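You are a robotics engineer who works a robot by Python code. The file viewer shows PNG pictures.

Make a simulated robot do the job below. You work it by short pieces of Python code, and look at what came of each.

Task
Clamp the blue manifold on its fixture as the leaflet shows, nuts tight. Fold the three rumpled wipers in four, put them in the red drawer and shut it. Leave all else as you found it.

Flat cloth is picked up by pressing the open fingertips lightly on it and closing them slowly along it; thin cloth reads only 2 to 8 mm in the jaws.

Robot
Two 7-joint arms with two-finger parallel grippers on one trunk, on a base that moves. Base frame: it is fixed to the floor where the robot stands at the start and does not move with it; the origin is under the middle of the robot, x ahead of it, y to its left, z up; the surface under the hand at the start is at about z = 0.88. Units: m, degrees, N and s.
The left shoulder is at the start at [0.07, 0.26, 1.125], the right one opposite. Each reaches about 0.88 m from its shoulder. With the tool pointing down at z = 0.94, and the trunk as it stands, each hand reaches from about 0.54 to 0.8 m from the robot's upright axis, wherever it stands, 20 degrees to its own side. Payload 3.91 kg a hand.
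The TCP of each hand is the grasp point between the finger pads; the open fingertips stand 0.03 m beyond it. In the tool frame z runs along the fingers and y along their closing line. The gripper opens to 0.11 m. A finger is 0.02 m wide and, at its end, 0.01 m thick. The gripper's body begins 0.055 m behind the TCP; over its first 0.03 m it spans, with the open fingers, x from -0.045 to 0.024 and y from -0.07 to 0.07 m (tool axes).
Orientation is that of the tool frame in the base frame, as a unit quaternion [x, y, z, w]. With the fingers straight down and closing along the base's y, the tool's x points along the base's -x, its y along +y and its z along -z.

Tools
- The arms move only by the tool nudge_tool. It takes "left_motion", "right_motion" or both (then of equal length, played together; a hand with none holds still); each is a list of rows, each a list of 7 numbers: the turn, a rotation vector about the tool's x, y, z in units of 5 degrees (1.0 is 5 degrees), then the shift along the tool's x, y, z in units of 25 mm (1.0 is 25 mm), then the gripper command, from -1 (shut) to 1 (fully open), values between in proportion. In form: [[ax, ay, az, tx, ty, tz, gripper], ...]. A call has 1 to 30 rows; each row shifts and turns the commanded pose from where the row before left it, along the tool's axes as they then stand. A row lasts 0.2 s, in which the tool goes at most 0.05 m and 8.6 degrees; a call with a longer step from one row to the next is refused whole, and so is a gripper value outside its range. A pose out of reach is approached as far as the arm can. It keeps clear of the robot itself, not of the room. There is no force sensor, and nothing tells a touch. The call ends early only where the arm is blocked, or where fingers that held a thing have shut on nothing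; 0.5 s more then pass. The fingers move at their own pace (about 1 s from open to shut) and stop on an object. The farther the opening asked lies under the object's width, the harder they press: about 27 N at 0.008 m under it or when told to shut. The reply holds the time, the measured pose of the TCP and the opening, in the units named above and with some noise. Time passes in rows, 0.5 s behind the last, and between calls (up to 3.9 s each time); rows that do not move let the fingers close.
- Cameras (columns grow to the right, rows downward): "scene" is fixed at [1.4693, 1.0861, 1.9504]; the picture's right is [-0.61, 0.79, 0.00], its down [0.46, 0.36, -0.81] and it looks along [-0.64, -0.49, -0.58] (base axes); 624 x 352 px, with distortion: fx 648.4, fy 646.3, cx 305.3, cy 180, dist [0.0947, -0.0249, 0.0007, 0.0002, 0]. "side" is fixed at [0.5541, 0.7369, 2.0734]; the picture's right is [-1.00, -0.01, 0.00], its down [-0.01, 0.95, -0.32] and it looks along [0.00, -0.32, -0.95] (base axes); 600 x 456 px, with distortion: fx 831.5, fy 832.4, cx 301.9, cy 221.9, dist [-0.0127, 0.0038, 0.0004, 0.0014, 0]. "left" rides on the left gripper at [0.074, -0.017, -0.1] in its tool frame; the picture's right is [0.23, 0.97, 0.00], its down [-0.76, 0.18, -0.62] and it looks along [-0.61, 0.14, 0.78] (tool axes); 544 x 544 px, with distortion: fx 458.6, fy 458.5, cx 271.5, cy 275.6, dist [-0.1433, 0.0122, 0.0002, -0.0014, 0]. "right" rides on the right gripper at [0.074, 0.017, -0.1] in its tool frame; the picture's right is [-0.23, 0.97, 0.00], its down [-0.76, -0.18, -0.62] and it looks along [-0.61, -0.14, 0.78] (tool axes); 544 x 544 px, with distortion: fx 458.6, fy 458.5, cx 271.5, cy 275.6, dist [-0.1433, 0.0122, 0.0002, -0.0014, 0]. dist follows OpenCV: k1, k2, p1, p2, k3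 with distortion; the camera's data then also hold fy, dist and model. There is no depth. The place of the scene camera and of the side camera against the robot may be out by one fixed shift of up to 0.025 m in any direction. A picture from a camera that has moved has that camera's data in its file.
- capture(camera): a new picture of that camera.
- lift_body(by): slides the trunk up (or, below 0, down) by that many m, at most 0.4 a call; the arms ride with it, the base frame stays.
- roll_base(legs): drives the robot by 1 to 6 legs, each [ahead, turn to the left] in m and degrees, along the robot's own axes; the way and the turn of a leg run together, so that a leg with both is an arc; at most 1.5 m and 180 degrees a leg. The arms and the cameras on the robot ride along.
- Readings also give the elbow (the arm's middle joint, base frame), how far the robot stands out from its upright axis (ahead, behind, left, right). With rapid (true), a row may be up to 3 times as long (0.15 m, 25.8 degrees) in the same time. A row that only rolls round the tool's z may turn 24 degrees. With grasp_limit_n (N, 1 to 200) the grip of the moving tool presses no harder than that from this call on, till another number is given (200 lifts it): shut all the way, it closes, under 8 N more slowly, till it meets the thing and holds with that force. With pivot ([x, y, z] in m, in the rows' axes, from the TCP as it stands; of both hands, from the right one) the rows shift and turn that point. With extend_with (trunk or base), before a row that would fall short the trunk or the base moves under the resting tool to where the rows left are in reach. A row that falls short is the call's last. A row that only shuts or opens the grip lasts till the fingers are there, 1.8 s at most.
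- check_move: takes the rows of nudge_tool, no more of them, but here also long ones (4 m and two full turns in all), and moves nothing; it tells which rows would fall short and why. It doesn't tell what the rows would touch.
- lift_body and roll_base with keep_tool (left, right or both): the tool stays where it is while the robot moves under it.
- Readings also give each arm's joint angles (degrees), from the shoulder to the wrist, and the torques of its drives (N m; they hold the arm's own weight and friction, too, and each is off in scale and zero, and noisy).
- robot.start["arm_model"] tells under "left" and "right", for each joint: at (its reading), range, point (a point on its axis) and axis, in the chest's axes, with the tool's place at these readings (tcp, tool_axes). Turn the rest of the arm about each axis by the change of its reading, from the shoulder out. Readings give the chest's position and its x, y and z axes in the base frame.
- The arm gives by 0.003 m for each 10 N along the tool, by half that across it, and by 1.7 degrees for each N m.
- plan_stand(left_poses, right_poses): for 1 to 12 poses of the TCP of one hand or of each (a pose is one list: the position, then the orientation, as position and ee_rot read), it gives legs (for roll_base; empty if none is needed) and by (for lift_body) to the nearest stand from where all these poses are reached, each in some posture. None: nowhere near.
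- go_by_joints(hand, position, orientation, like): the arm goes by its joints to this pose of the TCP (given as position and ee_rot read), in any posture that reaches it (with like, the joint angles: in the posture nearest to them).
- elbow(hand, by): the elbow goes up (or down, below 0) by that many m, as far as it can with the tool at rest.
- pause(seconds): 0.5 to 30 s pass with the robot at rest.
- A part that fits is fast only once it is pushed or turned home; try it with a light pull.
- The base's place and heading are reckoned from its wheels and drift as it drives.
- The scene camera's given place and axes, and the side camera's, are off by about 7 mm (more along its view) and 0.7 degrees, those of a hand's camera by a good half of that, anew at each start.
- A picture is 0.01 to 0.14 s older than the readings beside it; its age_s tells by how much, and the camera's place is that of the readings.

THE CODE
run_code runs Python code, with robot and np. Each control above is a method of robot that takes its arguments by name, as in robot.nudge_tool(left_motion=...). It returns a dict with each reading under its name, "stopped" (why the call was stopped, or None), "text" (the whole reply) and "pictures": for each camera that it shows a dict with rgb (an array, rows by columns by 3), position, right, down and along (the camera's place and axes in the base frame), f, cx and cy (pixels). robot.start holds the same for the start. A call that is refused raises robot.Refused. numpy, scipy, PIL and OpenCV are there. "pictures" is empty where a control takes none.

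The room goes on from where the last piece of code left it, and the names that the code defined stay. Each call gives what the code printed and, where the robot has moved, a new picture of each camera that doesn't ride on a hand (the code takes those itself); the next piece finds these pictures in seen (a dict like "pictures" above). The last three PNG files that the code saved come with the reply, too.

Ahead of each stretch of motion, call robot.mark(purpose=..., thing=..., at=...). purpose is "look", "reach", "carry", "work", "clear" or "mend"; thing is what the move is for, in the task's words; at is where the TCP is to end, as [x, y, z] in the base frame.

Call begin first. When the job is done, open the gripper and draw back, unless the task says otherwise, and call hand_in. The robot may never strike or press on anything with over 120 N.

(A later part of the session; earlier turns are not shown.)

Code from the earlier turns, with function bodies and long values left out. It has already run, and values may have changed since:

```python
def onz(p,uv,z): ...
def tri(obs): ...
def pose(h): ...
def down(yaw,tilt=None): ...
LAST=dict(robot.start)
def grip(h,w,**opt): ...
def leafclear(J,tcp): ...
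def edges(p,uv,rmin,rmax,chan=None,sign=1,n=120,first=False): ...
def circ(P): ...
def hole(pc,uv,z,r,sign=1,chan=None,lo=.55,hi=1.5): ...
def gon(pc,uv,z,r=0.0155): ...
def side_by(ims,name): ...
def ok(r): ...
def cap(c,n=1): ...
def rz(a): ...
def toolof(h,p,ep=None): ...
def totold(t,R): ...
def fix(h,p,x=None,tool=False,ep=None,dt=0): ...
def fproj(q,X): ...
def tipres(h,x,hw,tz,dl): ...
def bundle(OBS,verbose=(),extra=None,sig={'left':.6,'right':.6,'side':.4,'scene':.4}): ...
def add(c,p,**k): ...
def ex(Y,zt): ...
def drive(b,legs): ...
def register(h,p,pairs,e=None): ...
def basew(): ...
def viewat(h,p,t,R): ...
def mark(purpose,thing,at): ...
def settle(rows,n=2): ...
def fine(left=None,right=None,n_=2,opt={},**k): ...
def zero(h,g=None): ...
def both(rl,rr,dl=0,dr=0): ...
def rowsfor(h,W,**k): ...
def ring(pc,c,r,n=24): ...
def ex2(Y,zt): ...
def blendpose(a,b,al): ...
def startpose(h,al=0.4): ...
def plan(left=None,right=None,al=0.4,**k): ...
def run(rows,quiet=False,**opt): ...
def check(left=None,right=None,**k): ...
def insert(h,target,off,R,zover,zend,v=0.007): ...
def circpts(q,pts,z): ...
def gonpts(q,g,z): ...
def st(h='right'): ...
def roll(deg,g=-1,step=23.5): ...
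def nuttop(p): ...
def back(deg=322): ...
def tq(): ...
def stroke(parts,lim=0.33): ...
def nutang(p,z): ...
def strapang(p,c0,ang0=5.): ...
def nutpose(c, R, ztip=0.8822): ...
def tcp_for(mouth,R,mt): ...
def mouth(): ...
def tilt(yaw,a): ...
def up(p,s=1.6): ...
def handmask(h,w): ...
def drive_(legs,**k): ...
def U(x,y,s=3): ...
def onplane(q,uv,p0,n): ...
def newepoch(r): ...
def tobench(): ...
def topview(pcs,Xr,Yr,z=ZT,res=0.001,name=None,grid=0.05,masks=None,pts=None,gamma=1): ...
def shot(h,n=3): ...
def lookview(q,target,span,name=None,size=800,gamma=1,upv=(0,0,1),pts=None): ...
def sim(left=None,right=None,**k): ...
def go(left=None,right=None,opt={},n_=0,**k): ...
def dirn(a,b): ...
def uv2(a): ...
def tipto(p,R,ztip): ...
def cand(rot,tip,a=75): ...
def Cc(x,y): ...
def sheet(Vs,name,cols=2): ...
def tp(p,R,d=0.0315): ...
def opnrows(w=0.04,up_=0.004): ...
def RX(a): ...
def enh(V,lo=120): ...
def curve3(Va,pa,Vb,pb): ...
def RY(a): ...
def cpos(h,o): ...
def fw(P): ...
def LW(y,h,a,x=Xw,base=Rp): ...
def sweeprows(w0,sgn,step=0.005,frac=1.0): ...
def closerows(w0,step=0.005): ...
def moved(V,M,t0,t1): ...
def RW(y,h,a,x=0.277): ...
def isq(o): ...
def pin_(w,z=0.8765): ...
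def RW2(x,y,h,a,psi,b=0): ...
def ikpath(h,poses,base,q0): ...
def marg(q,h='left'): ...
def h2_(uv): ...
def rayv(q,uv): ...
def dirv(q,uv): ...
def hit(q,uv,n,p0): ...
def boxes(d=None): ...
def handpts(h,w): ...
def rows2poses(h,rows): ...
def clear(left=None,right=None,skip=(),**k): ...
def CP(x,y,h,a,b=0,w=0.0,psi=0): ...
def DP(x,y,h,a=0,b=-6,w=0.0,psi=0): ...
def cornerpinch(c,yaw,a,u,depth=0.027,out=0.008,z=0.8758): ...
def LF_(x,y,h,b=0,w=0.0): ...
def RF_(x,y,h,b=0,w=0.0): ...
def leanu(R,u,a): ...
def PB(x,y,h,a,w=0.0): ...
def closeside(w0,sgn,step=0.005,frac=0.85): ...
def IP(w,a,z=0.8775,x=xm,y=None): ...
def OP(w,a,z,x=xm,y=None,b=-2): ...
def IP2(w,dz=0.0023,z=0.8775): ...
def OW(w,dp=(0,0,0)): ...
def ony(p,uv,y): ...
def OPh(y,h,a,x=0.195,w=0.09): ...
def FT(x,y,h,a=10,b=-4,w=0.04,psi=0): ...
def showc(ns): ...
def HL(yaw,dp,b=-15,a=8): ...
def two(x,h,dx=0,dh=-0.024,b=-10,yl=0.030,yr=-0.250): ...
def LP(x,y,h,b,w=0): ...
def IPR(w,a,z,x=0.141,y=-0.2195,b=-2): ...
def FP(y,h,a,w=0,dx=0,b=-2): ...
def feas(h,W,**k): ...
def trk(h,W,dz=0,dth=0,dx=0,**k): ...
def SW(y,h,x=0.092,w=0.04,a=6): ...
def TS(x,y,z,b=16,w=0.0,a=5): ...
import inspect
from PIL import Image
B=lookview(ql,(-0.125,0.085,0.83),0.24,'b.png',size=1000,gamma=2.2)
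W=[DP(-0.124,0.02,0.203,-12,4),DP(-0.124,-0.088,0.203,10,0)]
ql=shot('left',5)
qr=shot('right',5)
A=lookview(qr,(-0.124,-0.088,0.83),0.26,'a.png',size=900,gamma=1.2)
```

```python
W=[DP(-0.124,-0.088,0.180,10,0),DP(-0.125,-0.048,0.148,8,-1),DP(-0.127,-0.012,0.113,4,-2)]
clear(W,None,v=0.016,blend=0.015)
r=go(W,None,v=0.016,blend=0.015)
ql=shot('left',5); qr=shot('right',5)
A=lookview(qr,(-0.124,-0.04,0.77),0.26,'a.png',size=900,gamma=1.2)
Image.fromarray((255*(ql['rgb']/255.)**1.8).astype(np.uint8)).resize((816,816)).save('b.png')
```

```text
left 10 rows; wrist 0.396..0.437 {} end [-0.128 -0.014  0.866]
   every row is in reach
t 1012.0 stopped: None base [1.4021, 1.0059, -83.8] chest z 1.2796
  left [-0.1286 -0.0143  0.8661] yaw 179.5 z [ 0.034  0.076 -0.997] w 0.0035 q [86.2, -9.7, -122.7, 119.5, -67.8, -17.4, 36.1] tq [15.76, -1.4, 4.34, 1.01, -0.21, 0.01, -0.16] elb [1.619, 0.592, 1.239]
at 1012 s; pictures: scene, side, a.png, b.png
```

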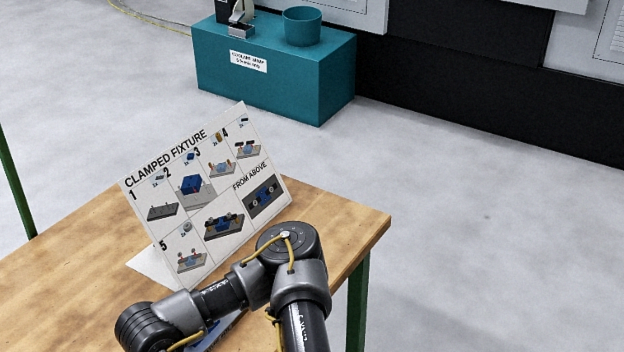

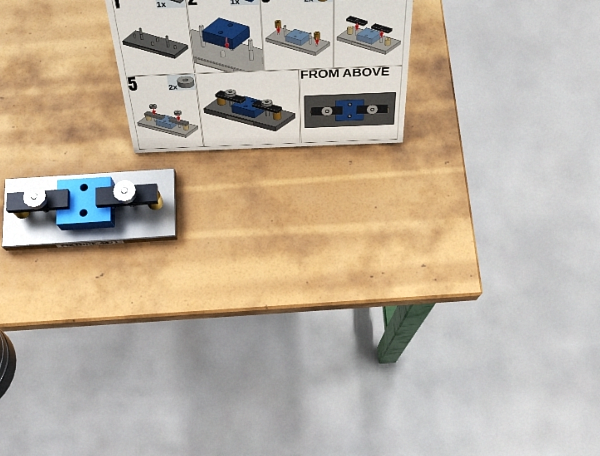

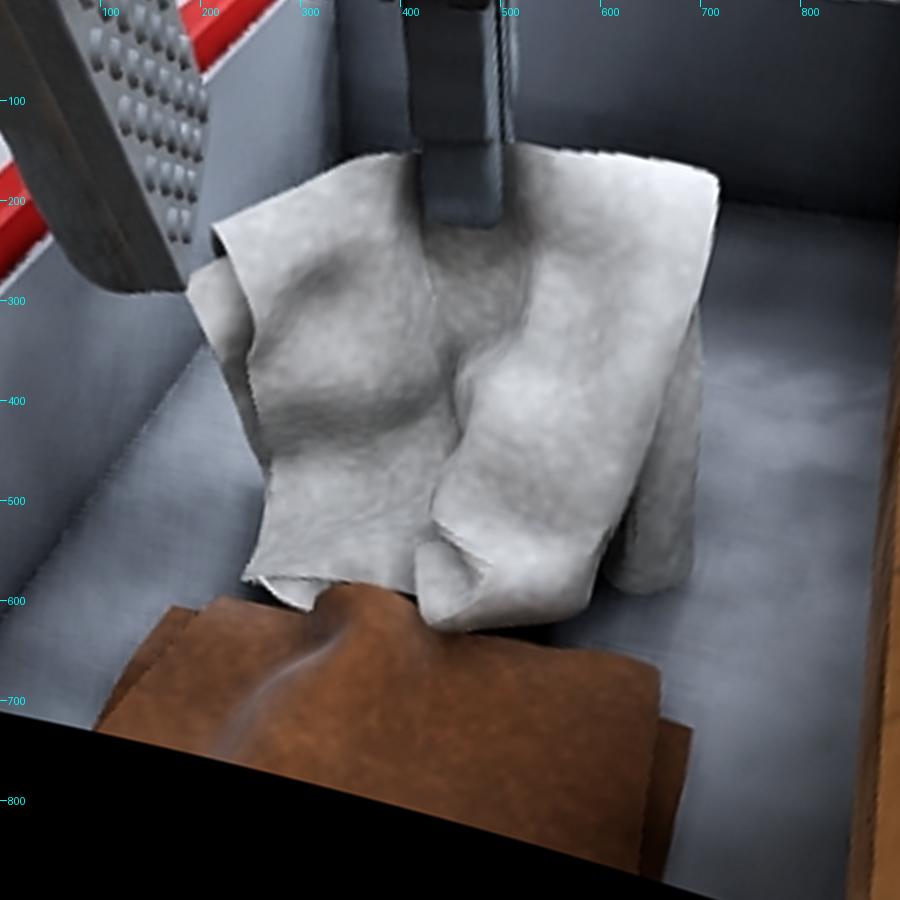

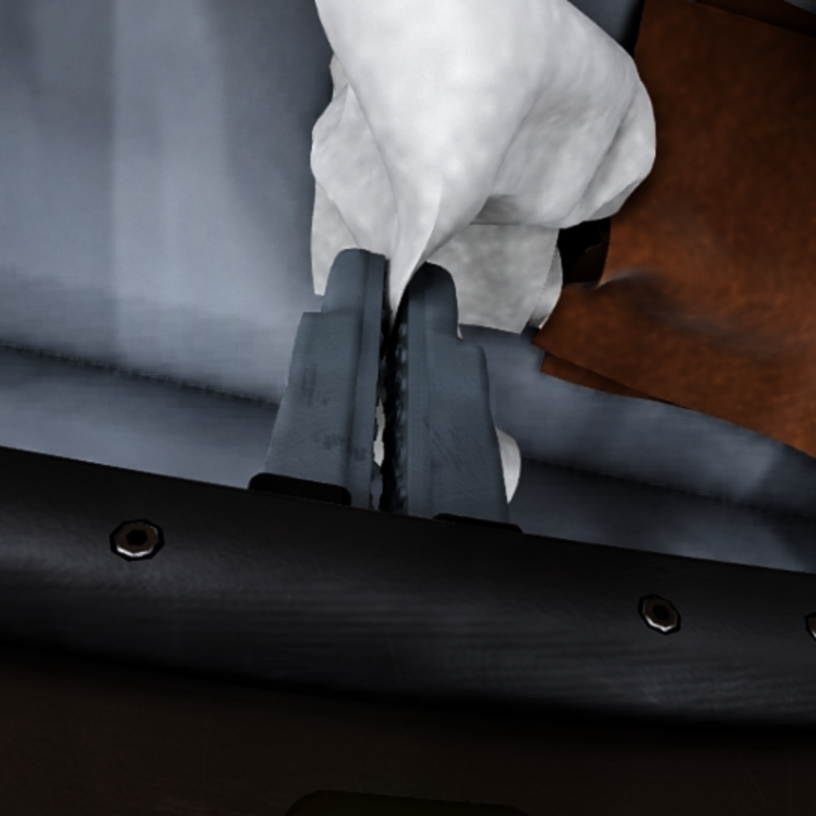

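```python
W=[DP(-0.127,0.022,0.072,-2,-3),DP(-0.127,0.047,0.042,-9,-4),DP(-0.127,0.066,0.025,-16,-4)]
clear(W,None,v=0.014,blend=0.015)
r=go(W,None,v=0.014,blend=0.015)
ql=shot('left',5); qr=shot('right',5)
A=lookview(qr,(-0.124,0.0,0.74),0.26,'a.png',size=900,gamma=1.2)
B=topview([ql],(-0.26,0.0),(-0.16,0.16),z=0.74,res=0.0004,name='b.png',gamma=2.0)
```

```text
left 11 rows; wrist 0.387..0.396 {'bench': (0.032, 'cam', 10), 'wallL': (0.054, 'body', 10), 'floor': (0.022, 'finger', 10)} end [-0.129  0.075  0.777]
   every row is in reach
t 1015.0 stopped: None base [1.4021, 1.0059, -83.8] chest z 1.2793
  left [-0.129   0.0745  0.777 ] yaw 179.6 z [ 0.069 -0.278 -0.958] w 0.0035 q [67.6, 26.8, -125.4, 120.6, -36.2, -40.8, -17.3] tq [13.35, 0.49, 3.98, 3.44, 0.42, -0.08, -0.16] elb [1.85, 0.67, 1.13]
at 1015 s; pictures: scene, side, a.png, b.png
```

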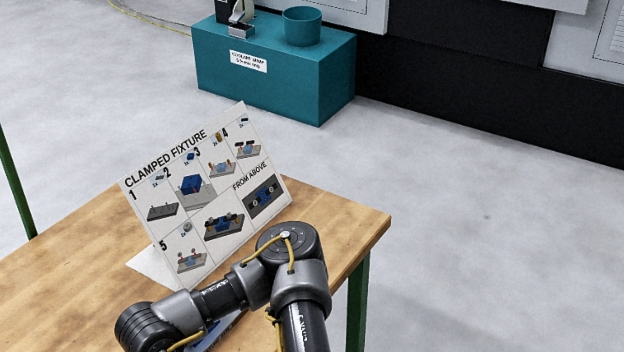

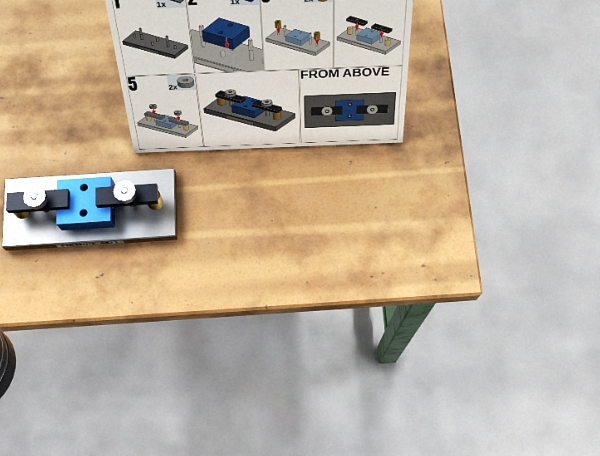

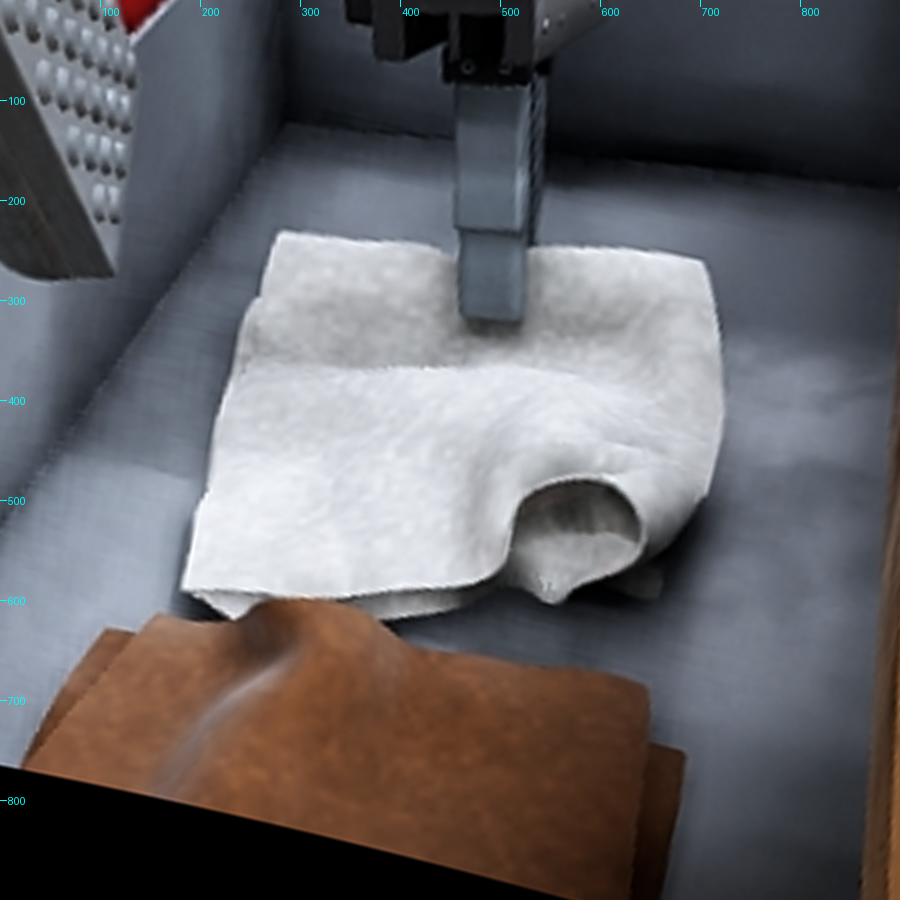

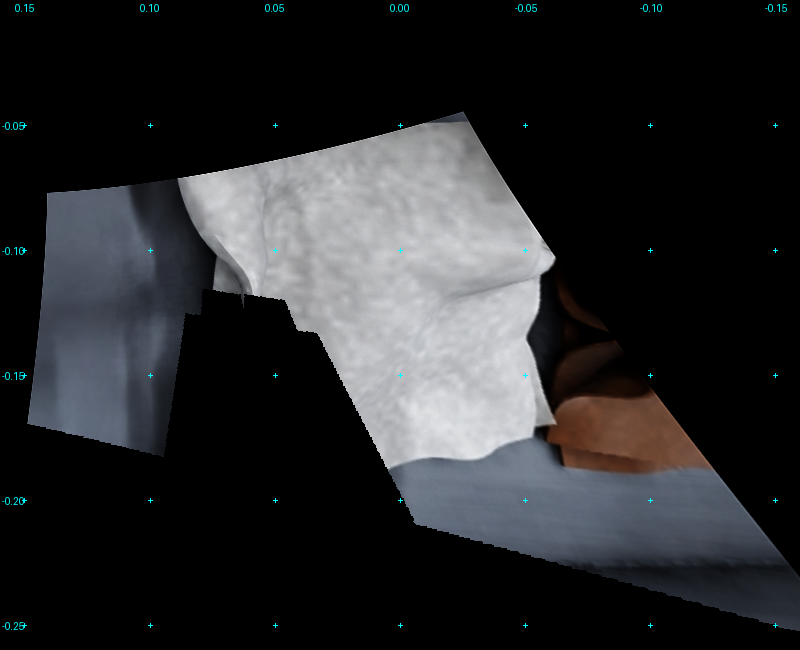

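```python
for nm,uv,z in (('crease -X',(280,232),0.745),('crease +X',(705,265),0.745),('L1 corner',(185,590),0.735),('low corner',(238,618),0.728),('bottom tube end',(660,592),0.728),('loop foot',(555,600),0.735),('loop top',(580,480),0.77),('tube mid',(722,410),0.74),('tube low',(705,495),0.74),('arch foot',(490,582),0.735)):
    print(nm,onz(A,uv,z).round(3))
A2=lookview(qr,(-0.085,-0.04,0.745),0.13,'a.png',size=900,gamma=1.0)
Image.fromarray((255*(ql['rgb']/255.)**2.2).astype(np.uint8)).resize((900,900)).save('b.png')
```

```text
crease -X [-0.208  0.098  0.745]
crease +X [-0.065  0.112  0.745]
L1 corner [-0.179 -0.07   0.735]
low corner [-0.165 -0.07   0.728]
bottom tube end [-0.057 -0.032  0.728]
loop foot [-0.083 -0.05   0.735]
loop top [-0.079 -0.042  0.77 ]
tube mid [-0.05   0.039  0.74 ]
tube low [-0.05  -0.003  0.74 ]
arch foot [-0.101 -0.047  0.735]
at 1015 s; pictures: a.png, b.png
```

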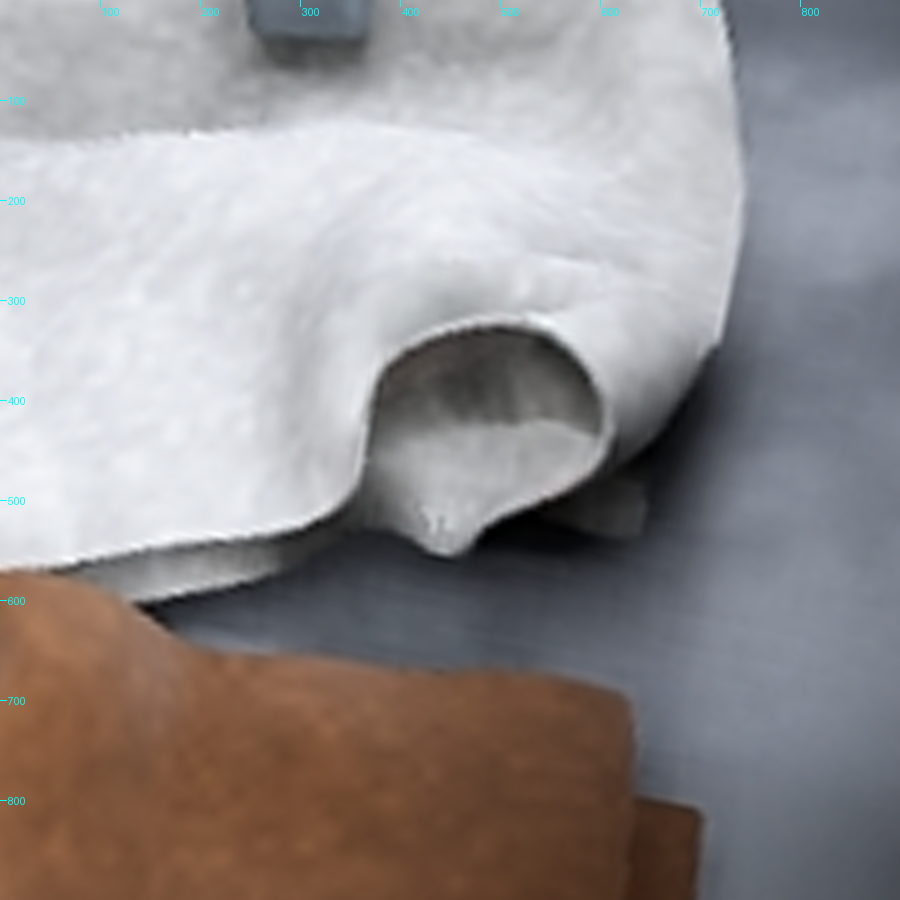

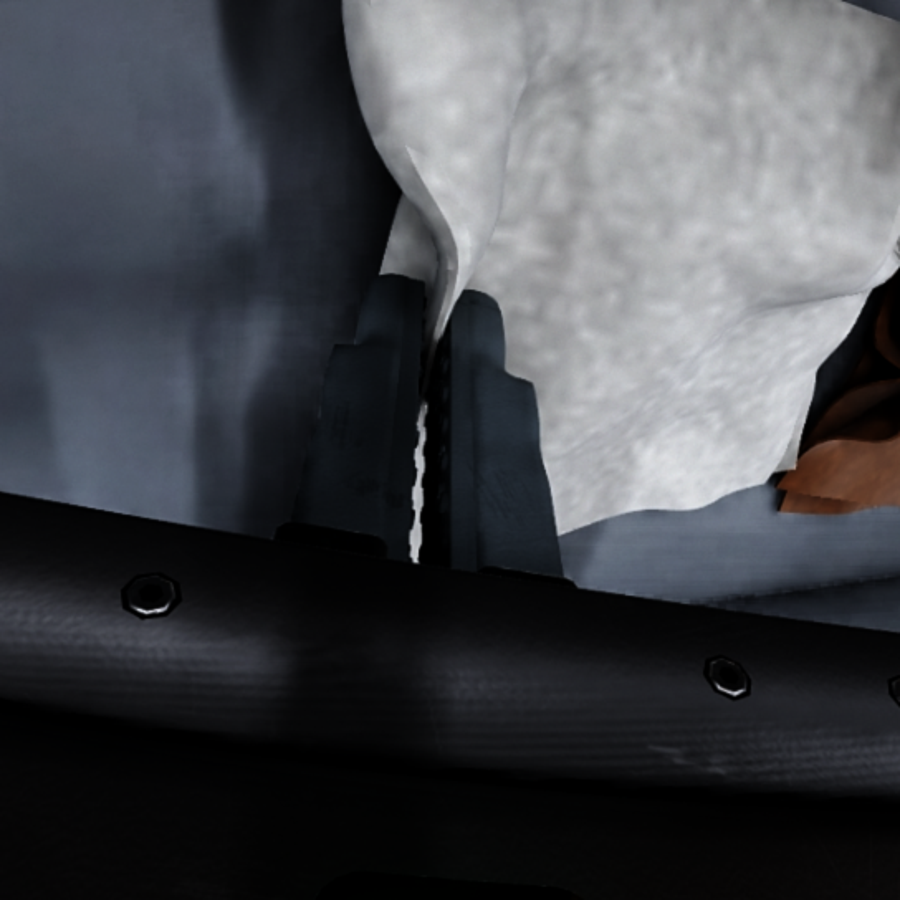

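```python
mark('clear','white wiper',DP(-0.125,-0.01,0.075,0,-10)[0])
rows,_=plan([DP(-0.127,0.074,0.029,-16,-4,0.032)],None,n=4,al=0); run(rows,quiet=True)
W=[DP(-0.127,0.074,0.066,-12,-5,0.036),DP(-0.128,0.0,0.078,0,-10,0.02)]
clear(W,None,v=0.025)
r=go(W,None,v=0.025,blend=0.02)
ql=shot('left',5); qr=shot('right',5)
A=lookview(qr,(-0.124,0.0,0.74),0.26,'a.png',size=900,gamma=1.2)
B=topview([ql],(-0.26,0.0),(-0.16,0.16),z=0.74,res=0.0004,name='b.png',gamma=2.0)
```

```text
left 7 rows; wrist 0.363..0.386 {'bench': (0.035, 'cam', 0), 'wallL': (0.054, 'body', 0), 'floor': (0.032, 'finger', 0)} end [-0.133  0.     0.831]
   every row is in reach
t 1018.0 stopped: None base [1.4021, 1.0059, -83.7] chest z 1.2798
  left [-0.1336  0.0009  0.8308] yaw 179.7 z [ 0.173 -0.003 -0.985] w 0.0215 q [79.1, -8.6, -127.3, 121.8, -71.1, -35.3, 40.2] tq [14.56, -2.31, 3.95, 1.77, -0.3, -0.33, -0.19] elb [1.627, 0.6, 1.191]
at 1018 s; pictures: scene, side, a.png, b.png
```

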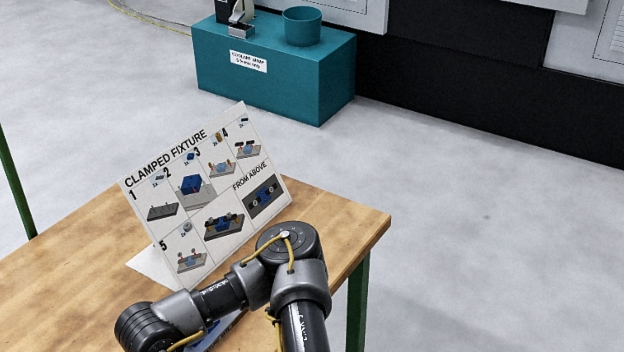

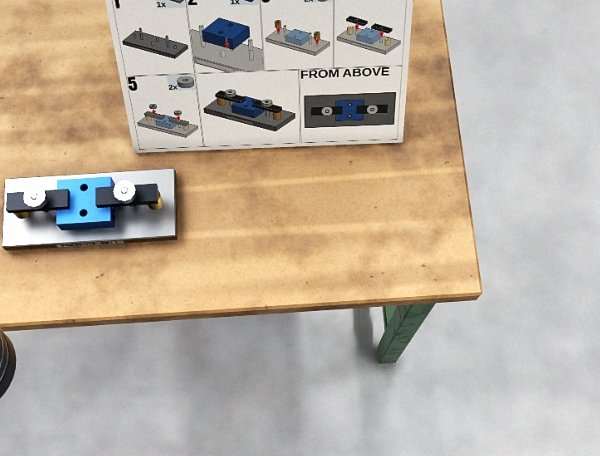

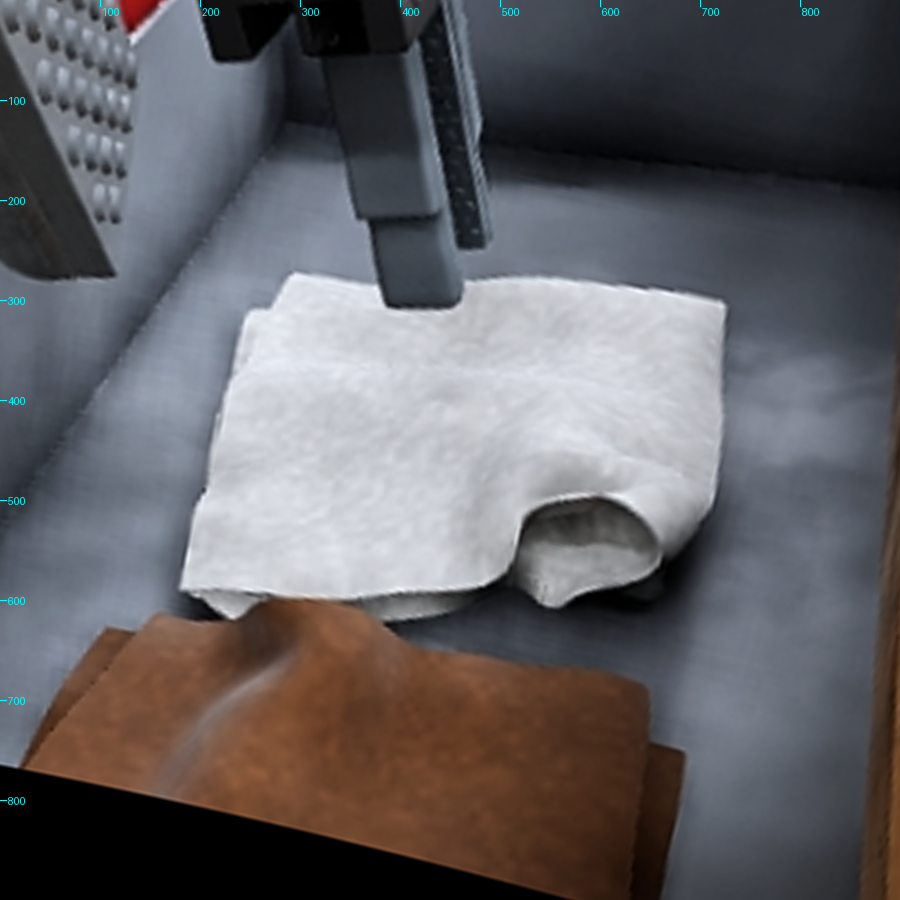

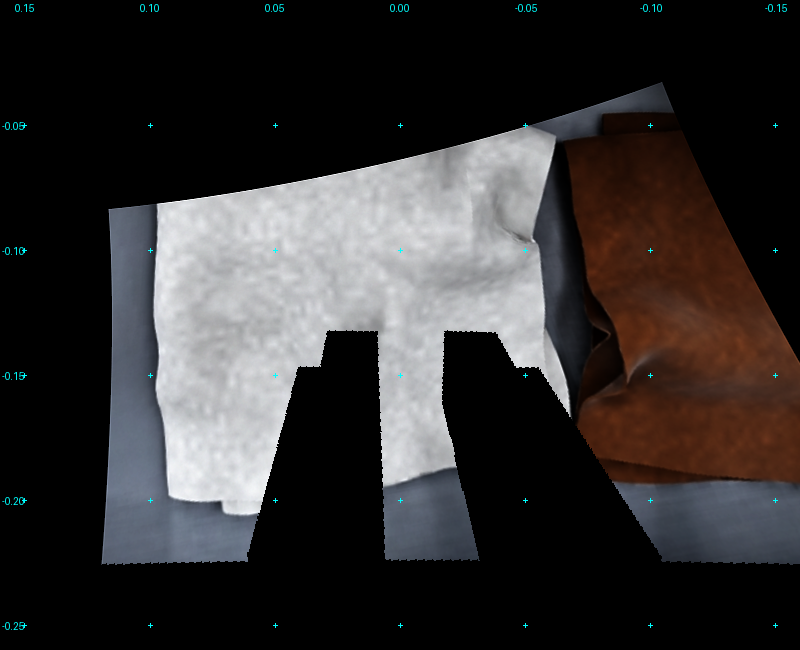

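```python
def IPP(w,a,z,x=0.125,y=-0.066,b=-2,psi=3.5):
    R=RY(b)@RX(a)@down(179.5+psi); pin=np.array([x,y+0.004,z])
    return (tp(pin+R[:,1]*(w/2+0.004),R),R,w)
W=[CP(-0.105,-0.012,0.035,1,-7,0.03),CP(0.0,-0.05,0.065,3,-4,0.04),IPP(0.045,5,0.93)]
clear(W,None,v=0.033,blend=0.04); sim(W,None,v=0.033,blend=0.04)
print(feas('left',W+[IPP(0.045,6,0.8825)],v=0.033,blend=0.04))
```

```text
left 13 rows; wrist 0.359..0.589 {'bench': (0.048, 'finger', 12)} end [ 0.125 -0.091  0.959]
   every row is in reach
left 13 rows; end q [  97.  -17. -121.   61.  -68.   18.   -8.] max err 0.00 elbow [-0.01  0.08  1.31]
True
at 1018 s; pictures: scene, side
```

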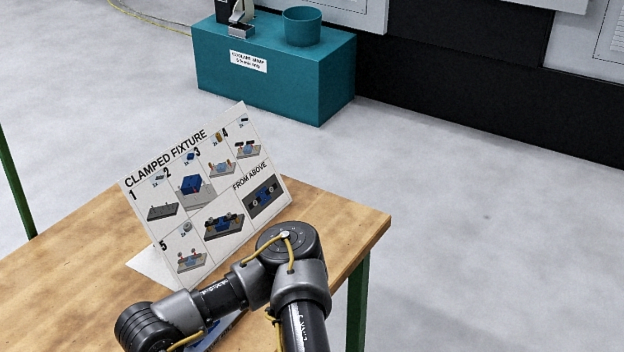

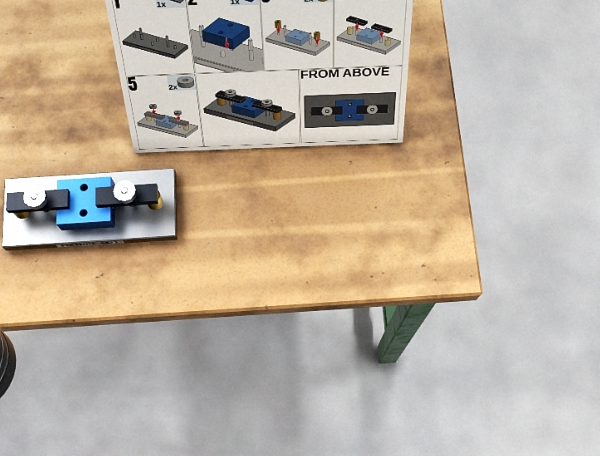

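```python
mark('reach','purple wiper',IPP(0.045,6,0.8825)[0])
r=go(W,None,v=0.033,blend=0.04)
ql=shot('left',5); qr=shot('right',5)
A=lookview(qr,(-0.124,0.0,0.74),0.30,'a.png',size=900,gamma=1.2)
B=topview([ql],(0.0,0.26),(-0.2,0.12),z=0.888,res=0.0004,name='b.png',gamma=0.8)
C=lookview(qr,(0.125,-0.03,0.89),0.26,'c.png',size=800,gamma=0.8)
```

```text
t 1021.0 stopped: None base [1.4021, 1.0059, -83.7] chest z 1.2805
  left [ 0.1254 -0.0928  0.9582] yaw -177.4 z [ 0.034  0.085 -0.996] w 0.0447 q [97.8, -17.3, -123.6, 61.6, -65.6, 20.4, -7.1] tq [20.49, 1.26, 3.65, -3.61, -0.16, -0.19, -0.08] elb [1.5701, 0.601, 1.311]
at 1021 s; pictures: scene, side, a.png, b.png, c.png
```

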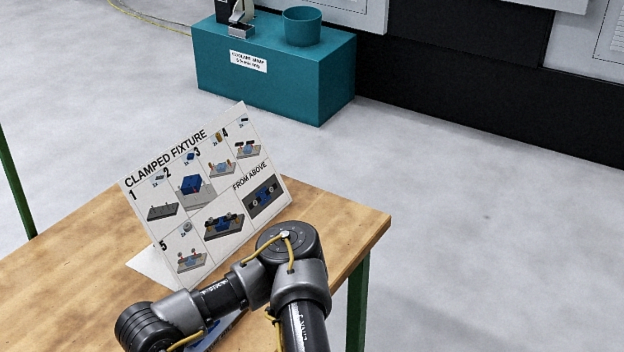

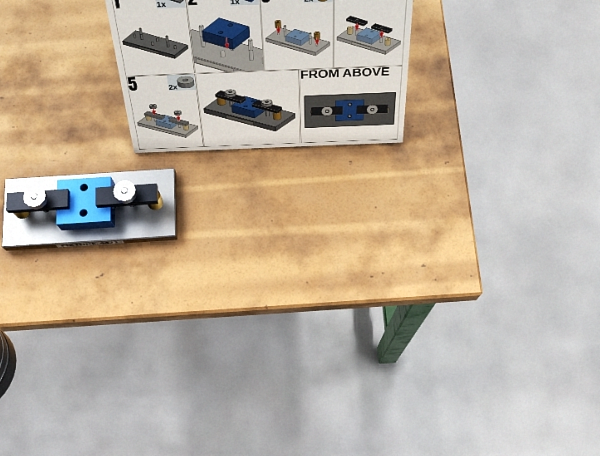

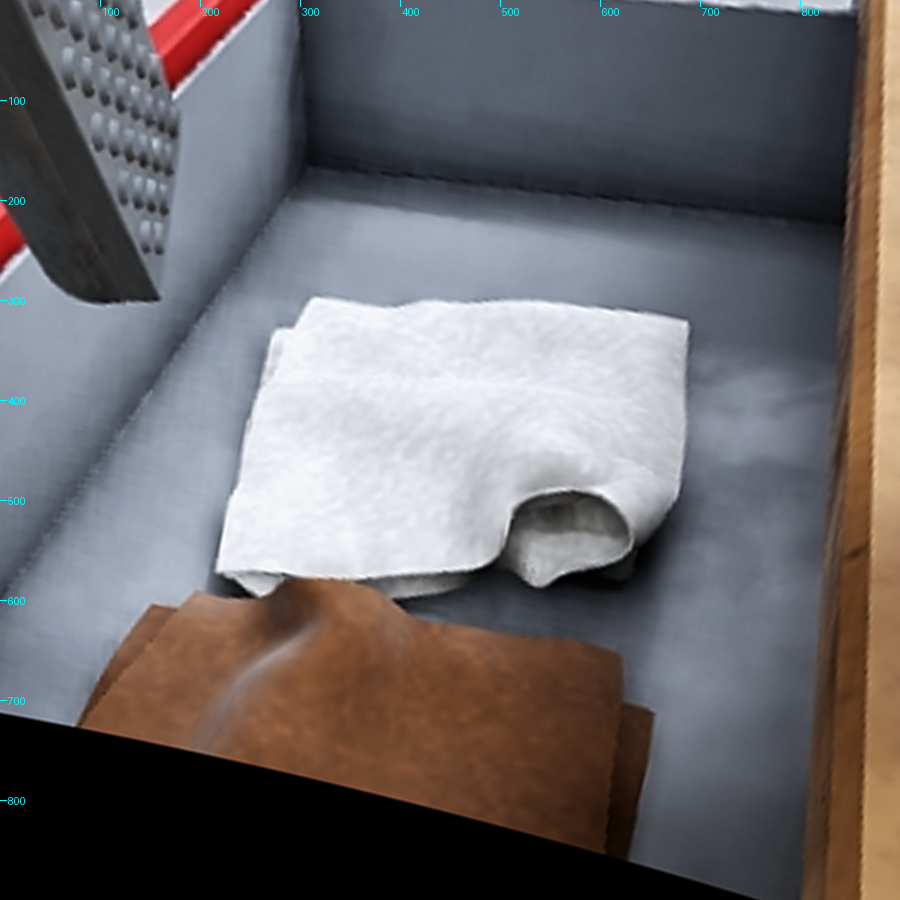

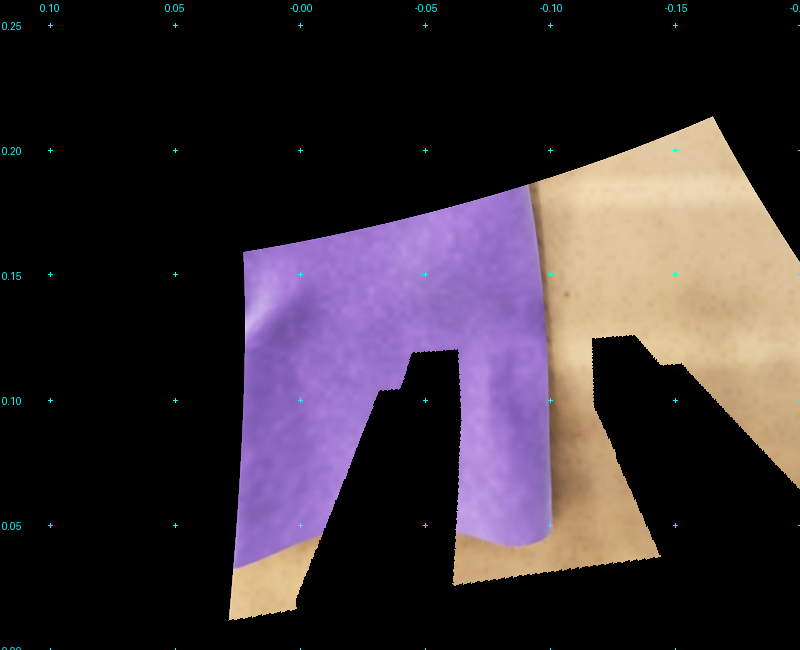

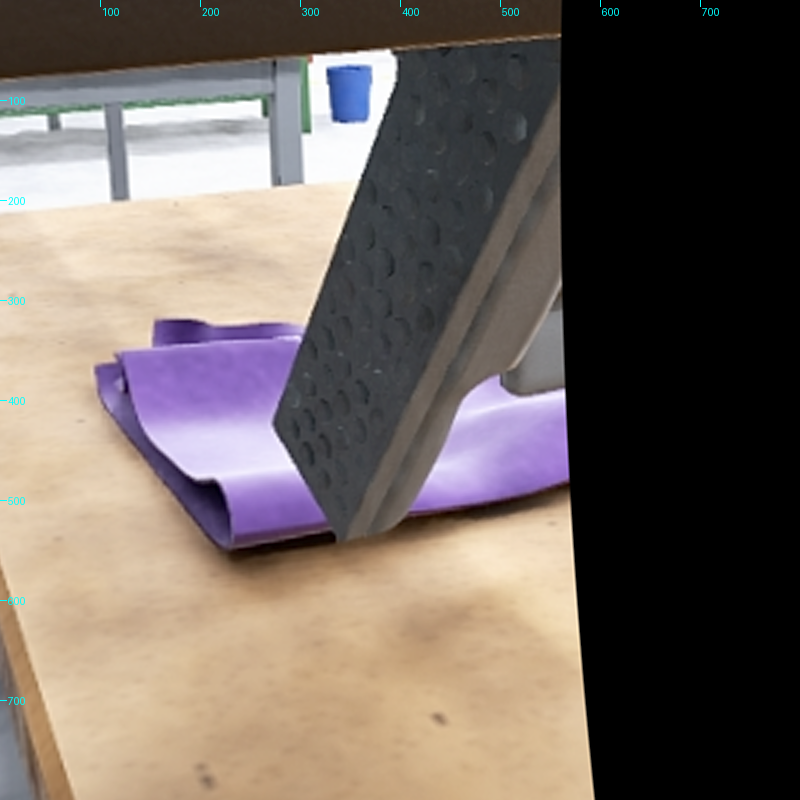

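```python
yy=-0.066
r=go([IPP(0.045,6,0.8825,y=yy)],None,v=0.014,n_=1); st('left')
WL=[IPP(0.036,6.5,0.8832,y=yy),IPP(0.024,7,0.8832,y=yy),IPP(0.013,7,0.8832,y=yy)]
e=IPP(0.006,7,0.8834,y=yy);WL.append((e[0],e[1],0.0))
rows,_=plan(WL,None,v=0.003,al=0,blend=0.002,ease=False); print(len(rows['left']))
r=run({'left':rows['left']+[[0,0,0,0,0,0,-1]]}); st('left')
ql=shot('left',5); qr=shot('right',5)
B=lookview(ql,(0.125,-0.06,0.885),0.2,'b.png',size=800,gamma=0.8)
C=lookview(qr,(0.125,-0.03,0.89),0.26,'c.png',size=800,gamma=0.8)
```

```text
t 1022.8 stopped: None base [1.4021, 1.0059, -83.7] chest z 1.2794
  left [ 0.1244 -0.0928  0.9131] yaw -177.0 z [ 0.036  0.104 -0.994] w 0.0444 q [91.3, -19.1, -124.4, 55.3, -66.6, 16.9, -10.2] tq [18.58, -0.53, 2.34, -3.81, 0.13, -0.37, -0.13] elb [1.559, 0.603, 1.27]
  meas z 0.9131 cmd z 0.9111  xy err [-0.001  -0.0011]  yaw lag 0.0
7
t 1024.9 stopped: None base [1.4021, 1.0059, -83.8] chest z 1.2794
  left [ 0.1242 -0.0741  0.9184] yaw -177.2 z [ 0.039  0.125 -0.991] w 0.0043 q [92.4, -16.7, -123.8, 59.2, -67.4, 15.5, -9.6] tq [16.67, -0.66, 1.88, -2.19, -0.13, -0.23, -0.14] elb [1.574, 0.599, 1.277]
  meas z 0.9184 cmd z 0.9138  xy err [-0.0001 -0.0013]  yaw lag -0.1
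at 1025 s; pictures: scene, side, b.png, c.png
```

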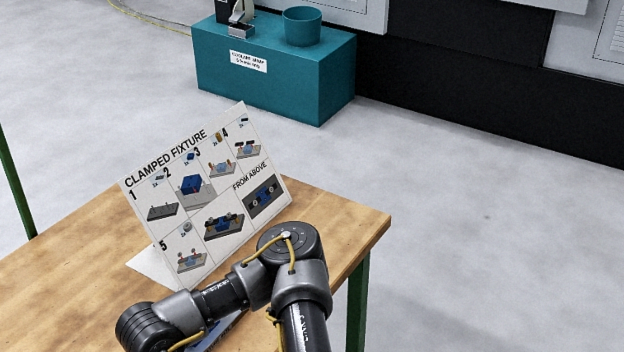

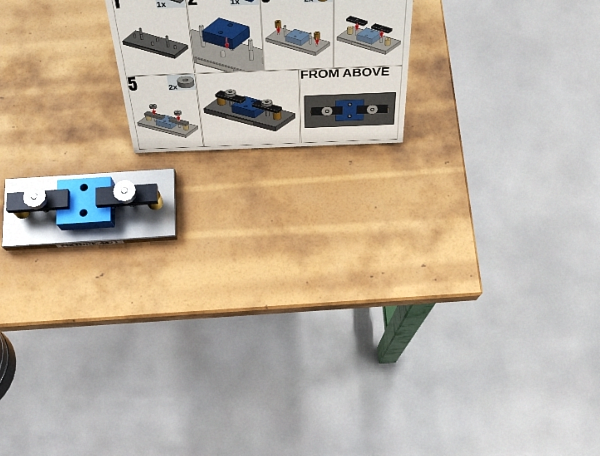

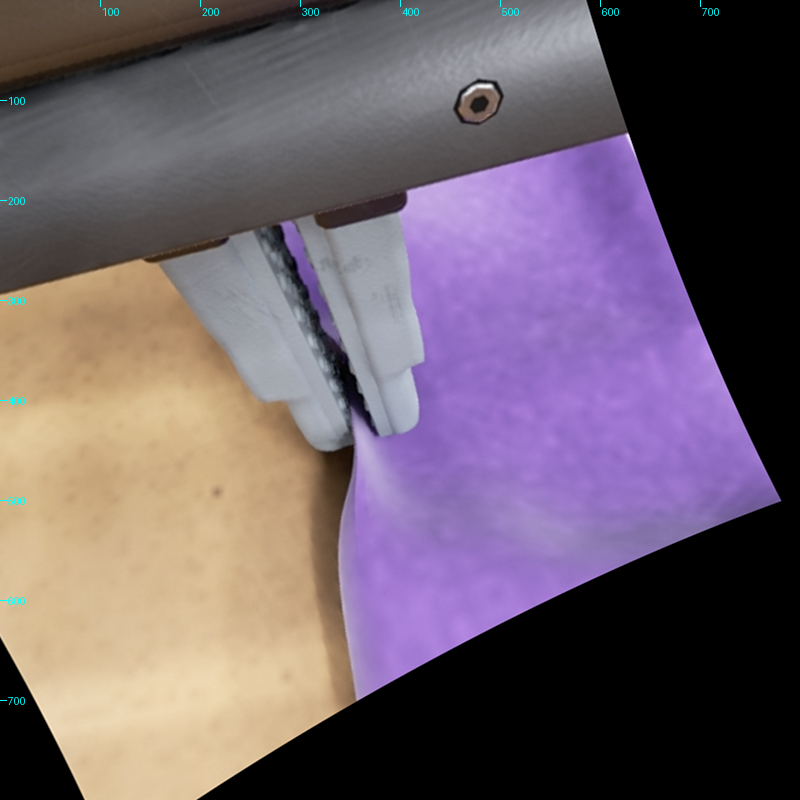

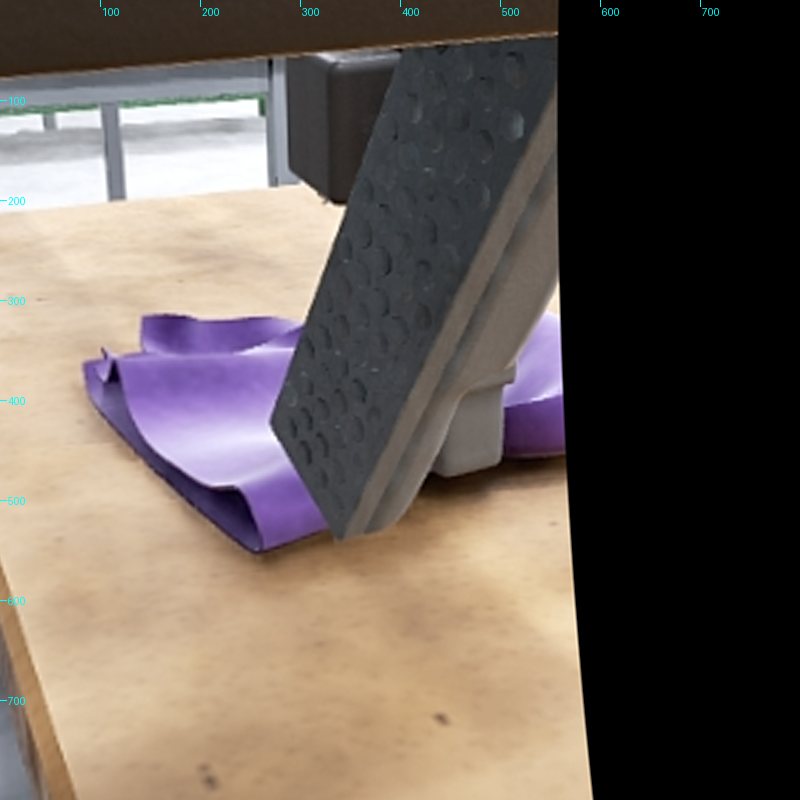

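```python
mark('carry','purple wiper',DP(-0.125,0.172,0.025,2,-4)[0])
W=[CP(0.125,-0.064,0.04,5,-2,psi=3.5),CP(0.122,-0.03,0.095,3,-2,psi=2)]
r=go(W,None,v=0.018,al=0,blend=0.02)
ql=shot('left',5); qr=shot('right',5)
B=lookview(ql,(0.125,-0.02,0.92),0.24,'b.png',size=800,gamma=0.8)
C=lookview(qr,(0.11,-0.01,0.92),0.26,'c.png',size=800,gamma=0.8)
```

```text
t 1026.9 stopped: None base [1.4021, 1.0059, -83.8] chest z 1.2793
  left [ 0.1209 -0.0332  1.0035] yaw -178.4 z [ 0.035  0.06  -0.998] w 0.0026 q [102.1, -4.4, -115.1, 77.4, -70.1, 15.0, -7.3] tq [21.89, 0.68, 5.04, -3.07, -0.31, -0.07, -0.1] elb [1.652, 0.593, 1.345]
at 1027 s; pictures: scene, side, b.png, c.png
```

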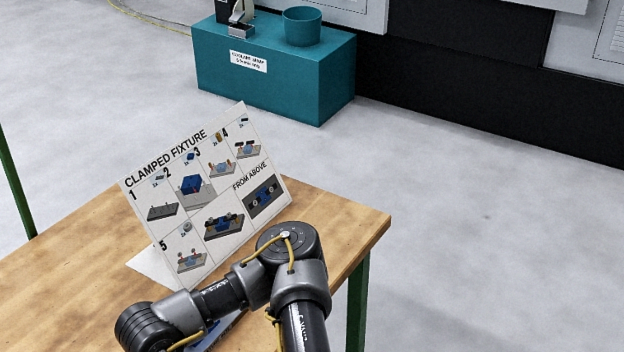

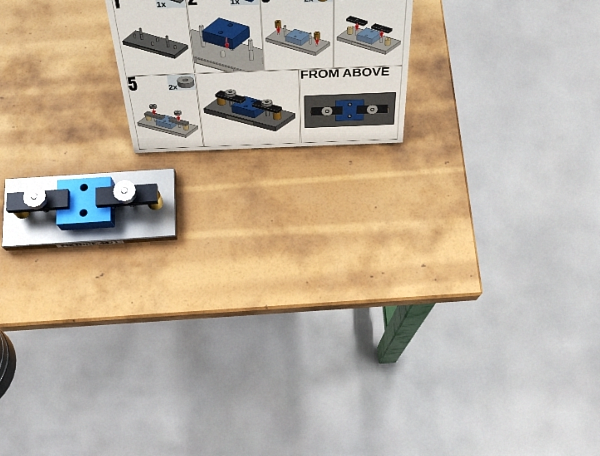

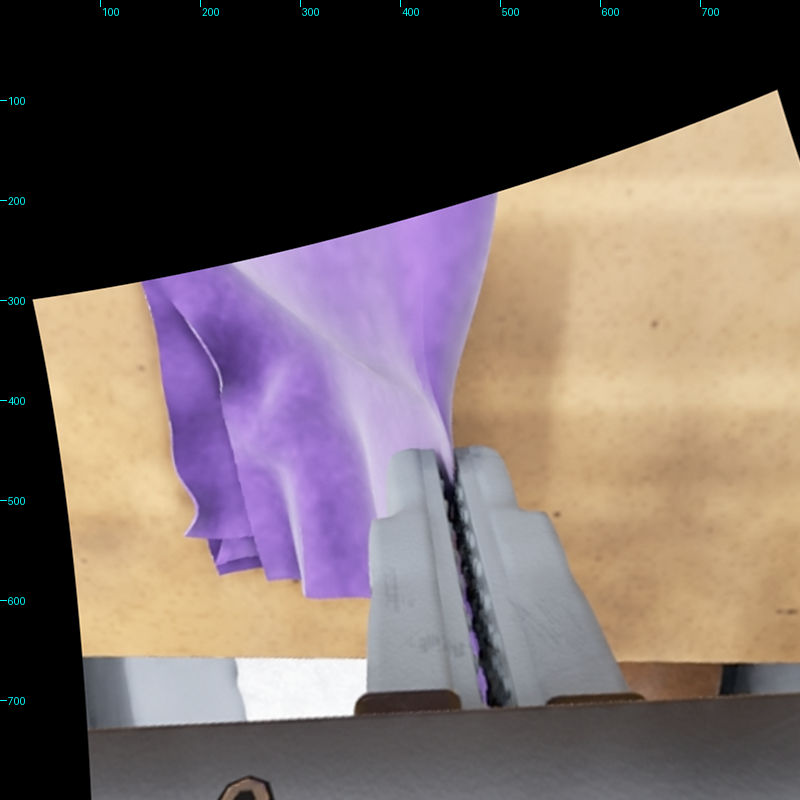

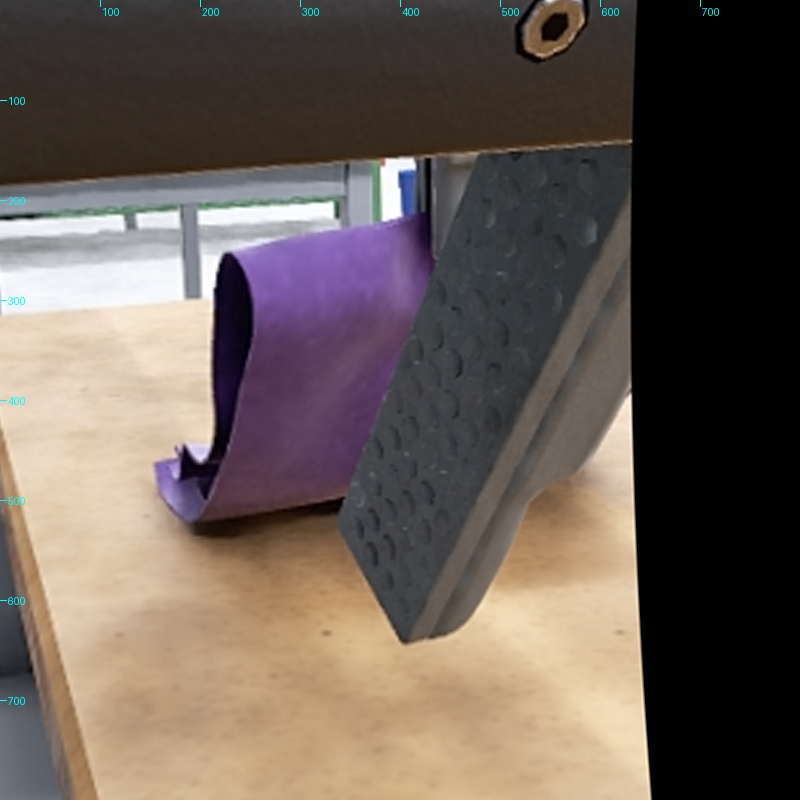

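```python
qr=shot('right',9)
C=lookview(qr,(0.055,-0.025,0.93),0.13,'c.png',size=900,gamma=0.42)
B=lookview(ql,(0.075,0.035,0.885),0.13,'b.png',size=800,gamma=0.9)
print(LAST['left_grip_width'])
```

```text
0.0026
at 1027 s; pictures: c.png, b.png
```

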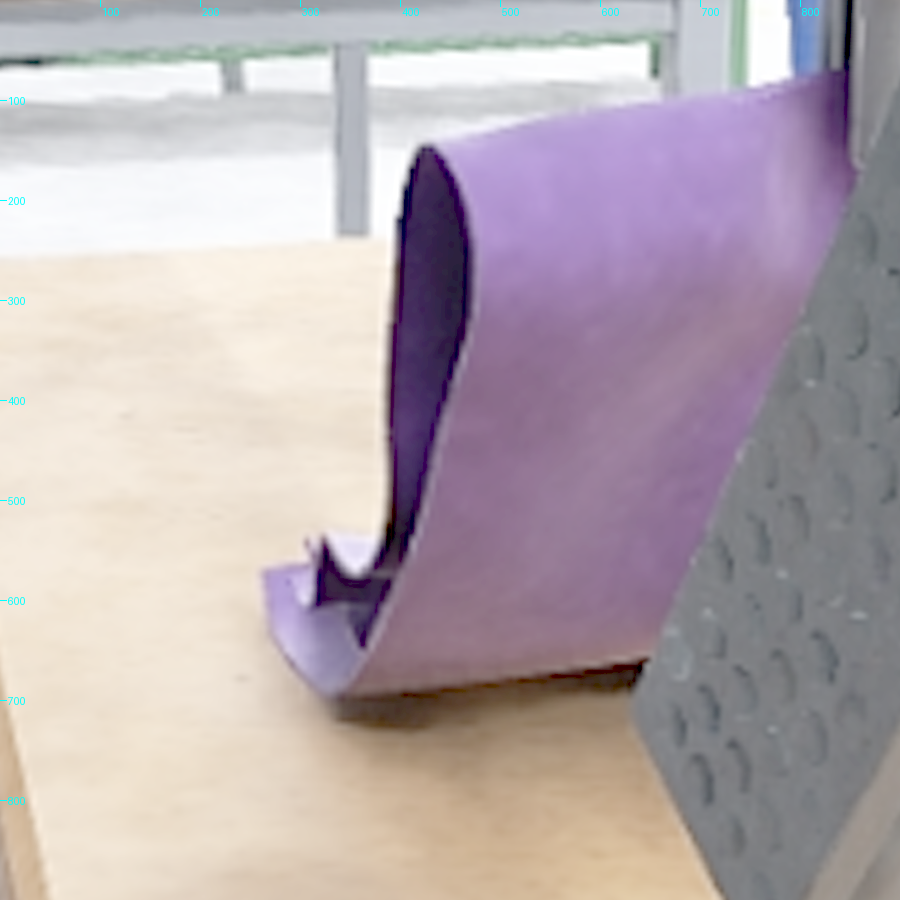

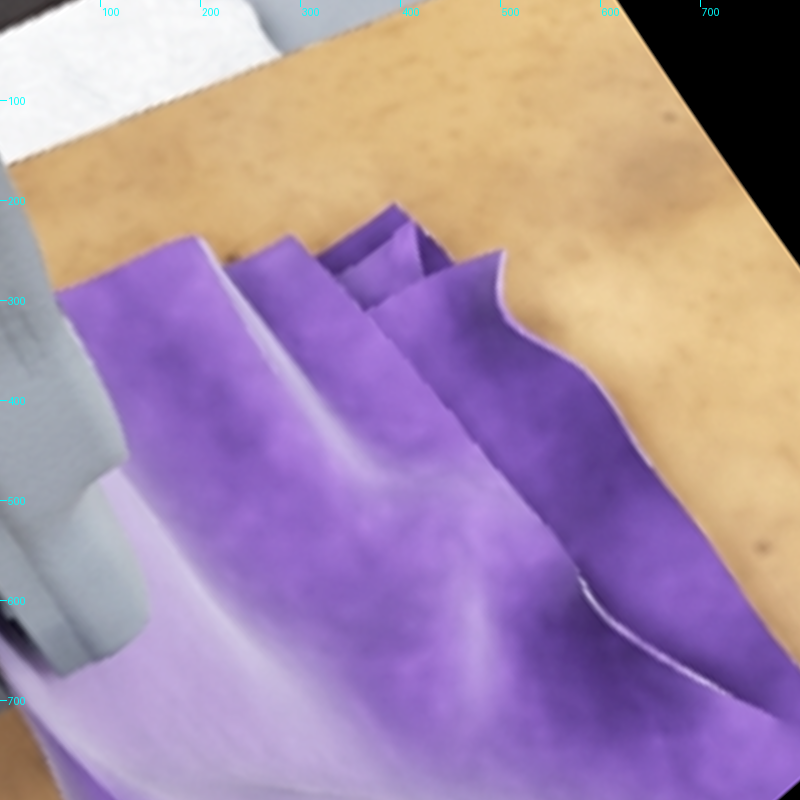

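```python
for nm,uv,z in (('L1',(292,236),0.888),('L2',(503,250),0.888),('L3',(412,224),0.884),('L4',(396,204),0.879),('L2 mid',(650,462),0.886),('L1 mid',(580,575),0.892)):
    print(nm,onz(B,uv,z).round(3))
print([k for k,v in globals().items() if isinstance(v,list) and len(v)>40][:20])
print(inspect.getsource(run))
```

```text
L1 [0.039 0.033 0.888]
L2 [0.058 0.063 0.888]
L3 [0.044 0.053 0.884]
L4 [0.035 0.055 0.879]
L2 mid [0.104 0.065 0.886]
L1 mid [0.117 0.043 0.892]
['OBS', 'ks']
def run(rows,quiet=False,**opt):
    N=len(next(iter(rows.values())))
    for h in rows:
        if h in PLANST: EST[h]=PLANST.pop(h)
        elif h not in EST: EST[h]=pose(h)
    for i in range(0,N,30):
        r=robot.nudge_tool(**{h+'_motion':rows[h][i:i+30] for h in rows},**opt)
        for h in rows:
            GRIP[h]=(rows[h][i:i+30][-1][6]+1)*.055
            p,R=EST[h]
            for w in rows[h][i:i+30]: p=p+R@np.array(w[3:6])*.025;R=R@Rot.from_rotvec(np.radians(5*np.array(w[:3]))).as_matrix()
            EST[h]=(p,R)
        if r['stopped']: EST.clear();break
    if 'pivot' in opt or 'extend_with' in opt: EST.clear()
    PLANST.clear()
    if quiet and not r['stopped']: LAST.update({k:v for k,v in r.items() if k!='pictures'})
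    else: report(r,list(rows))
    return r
at 1027 s; pictures: none, as the robot has not moved
```

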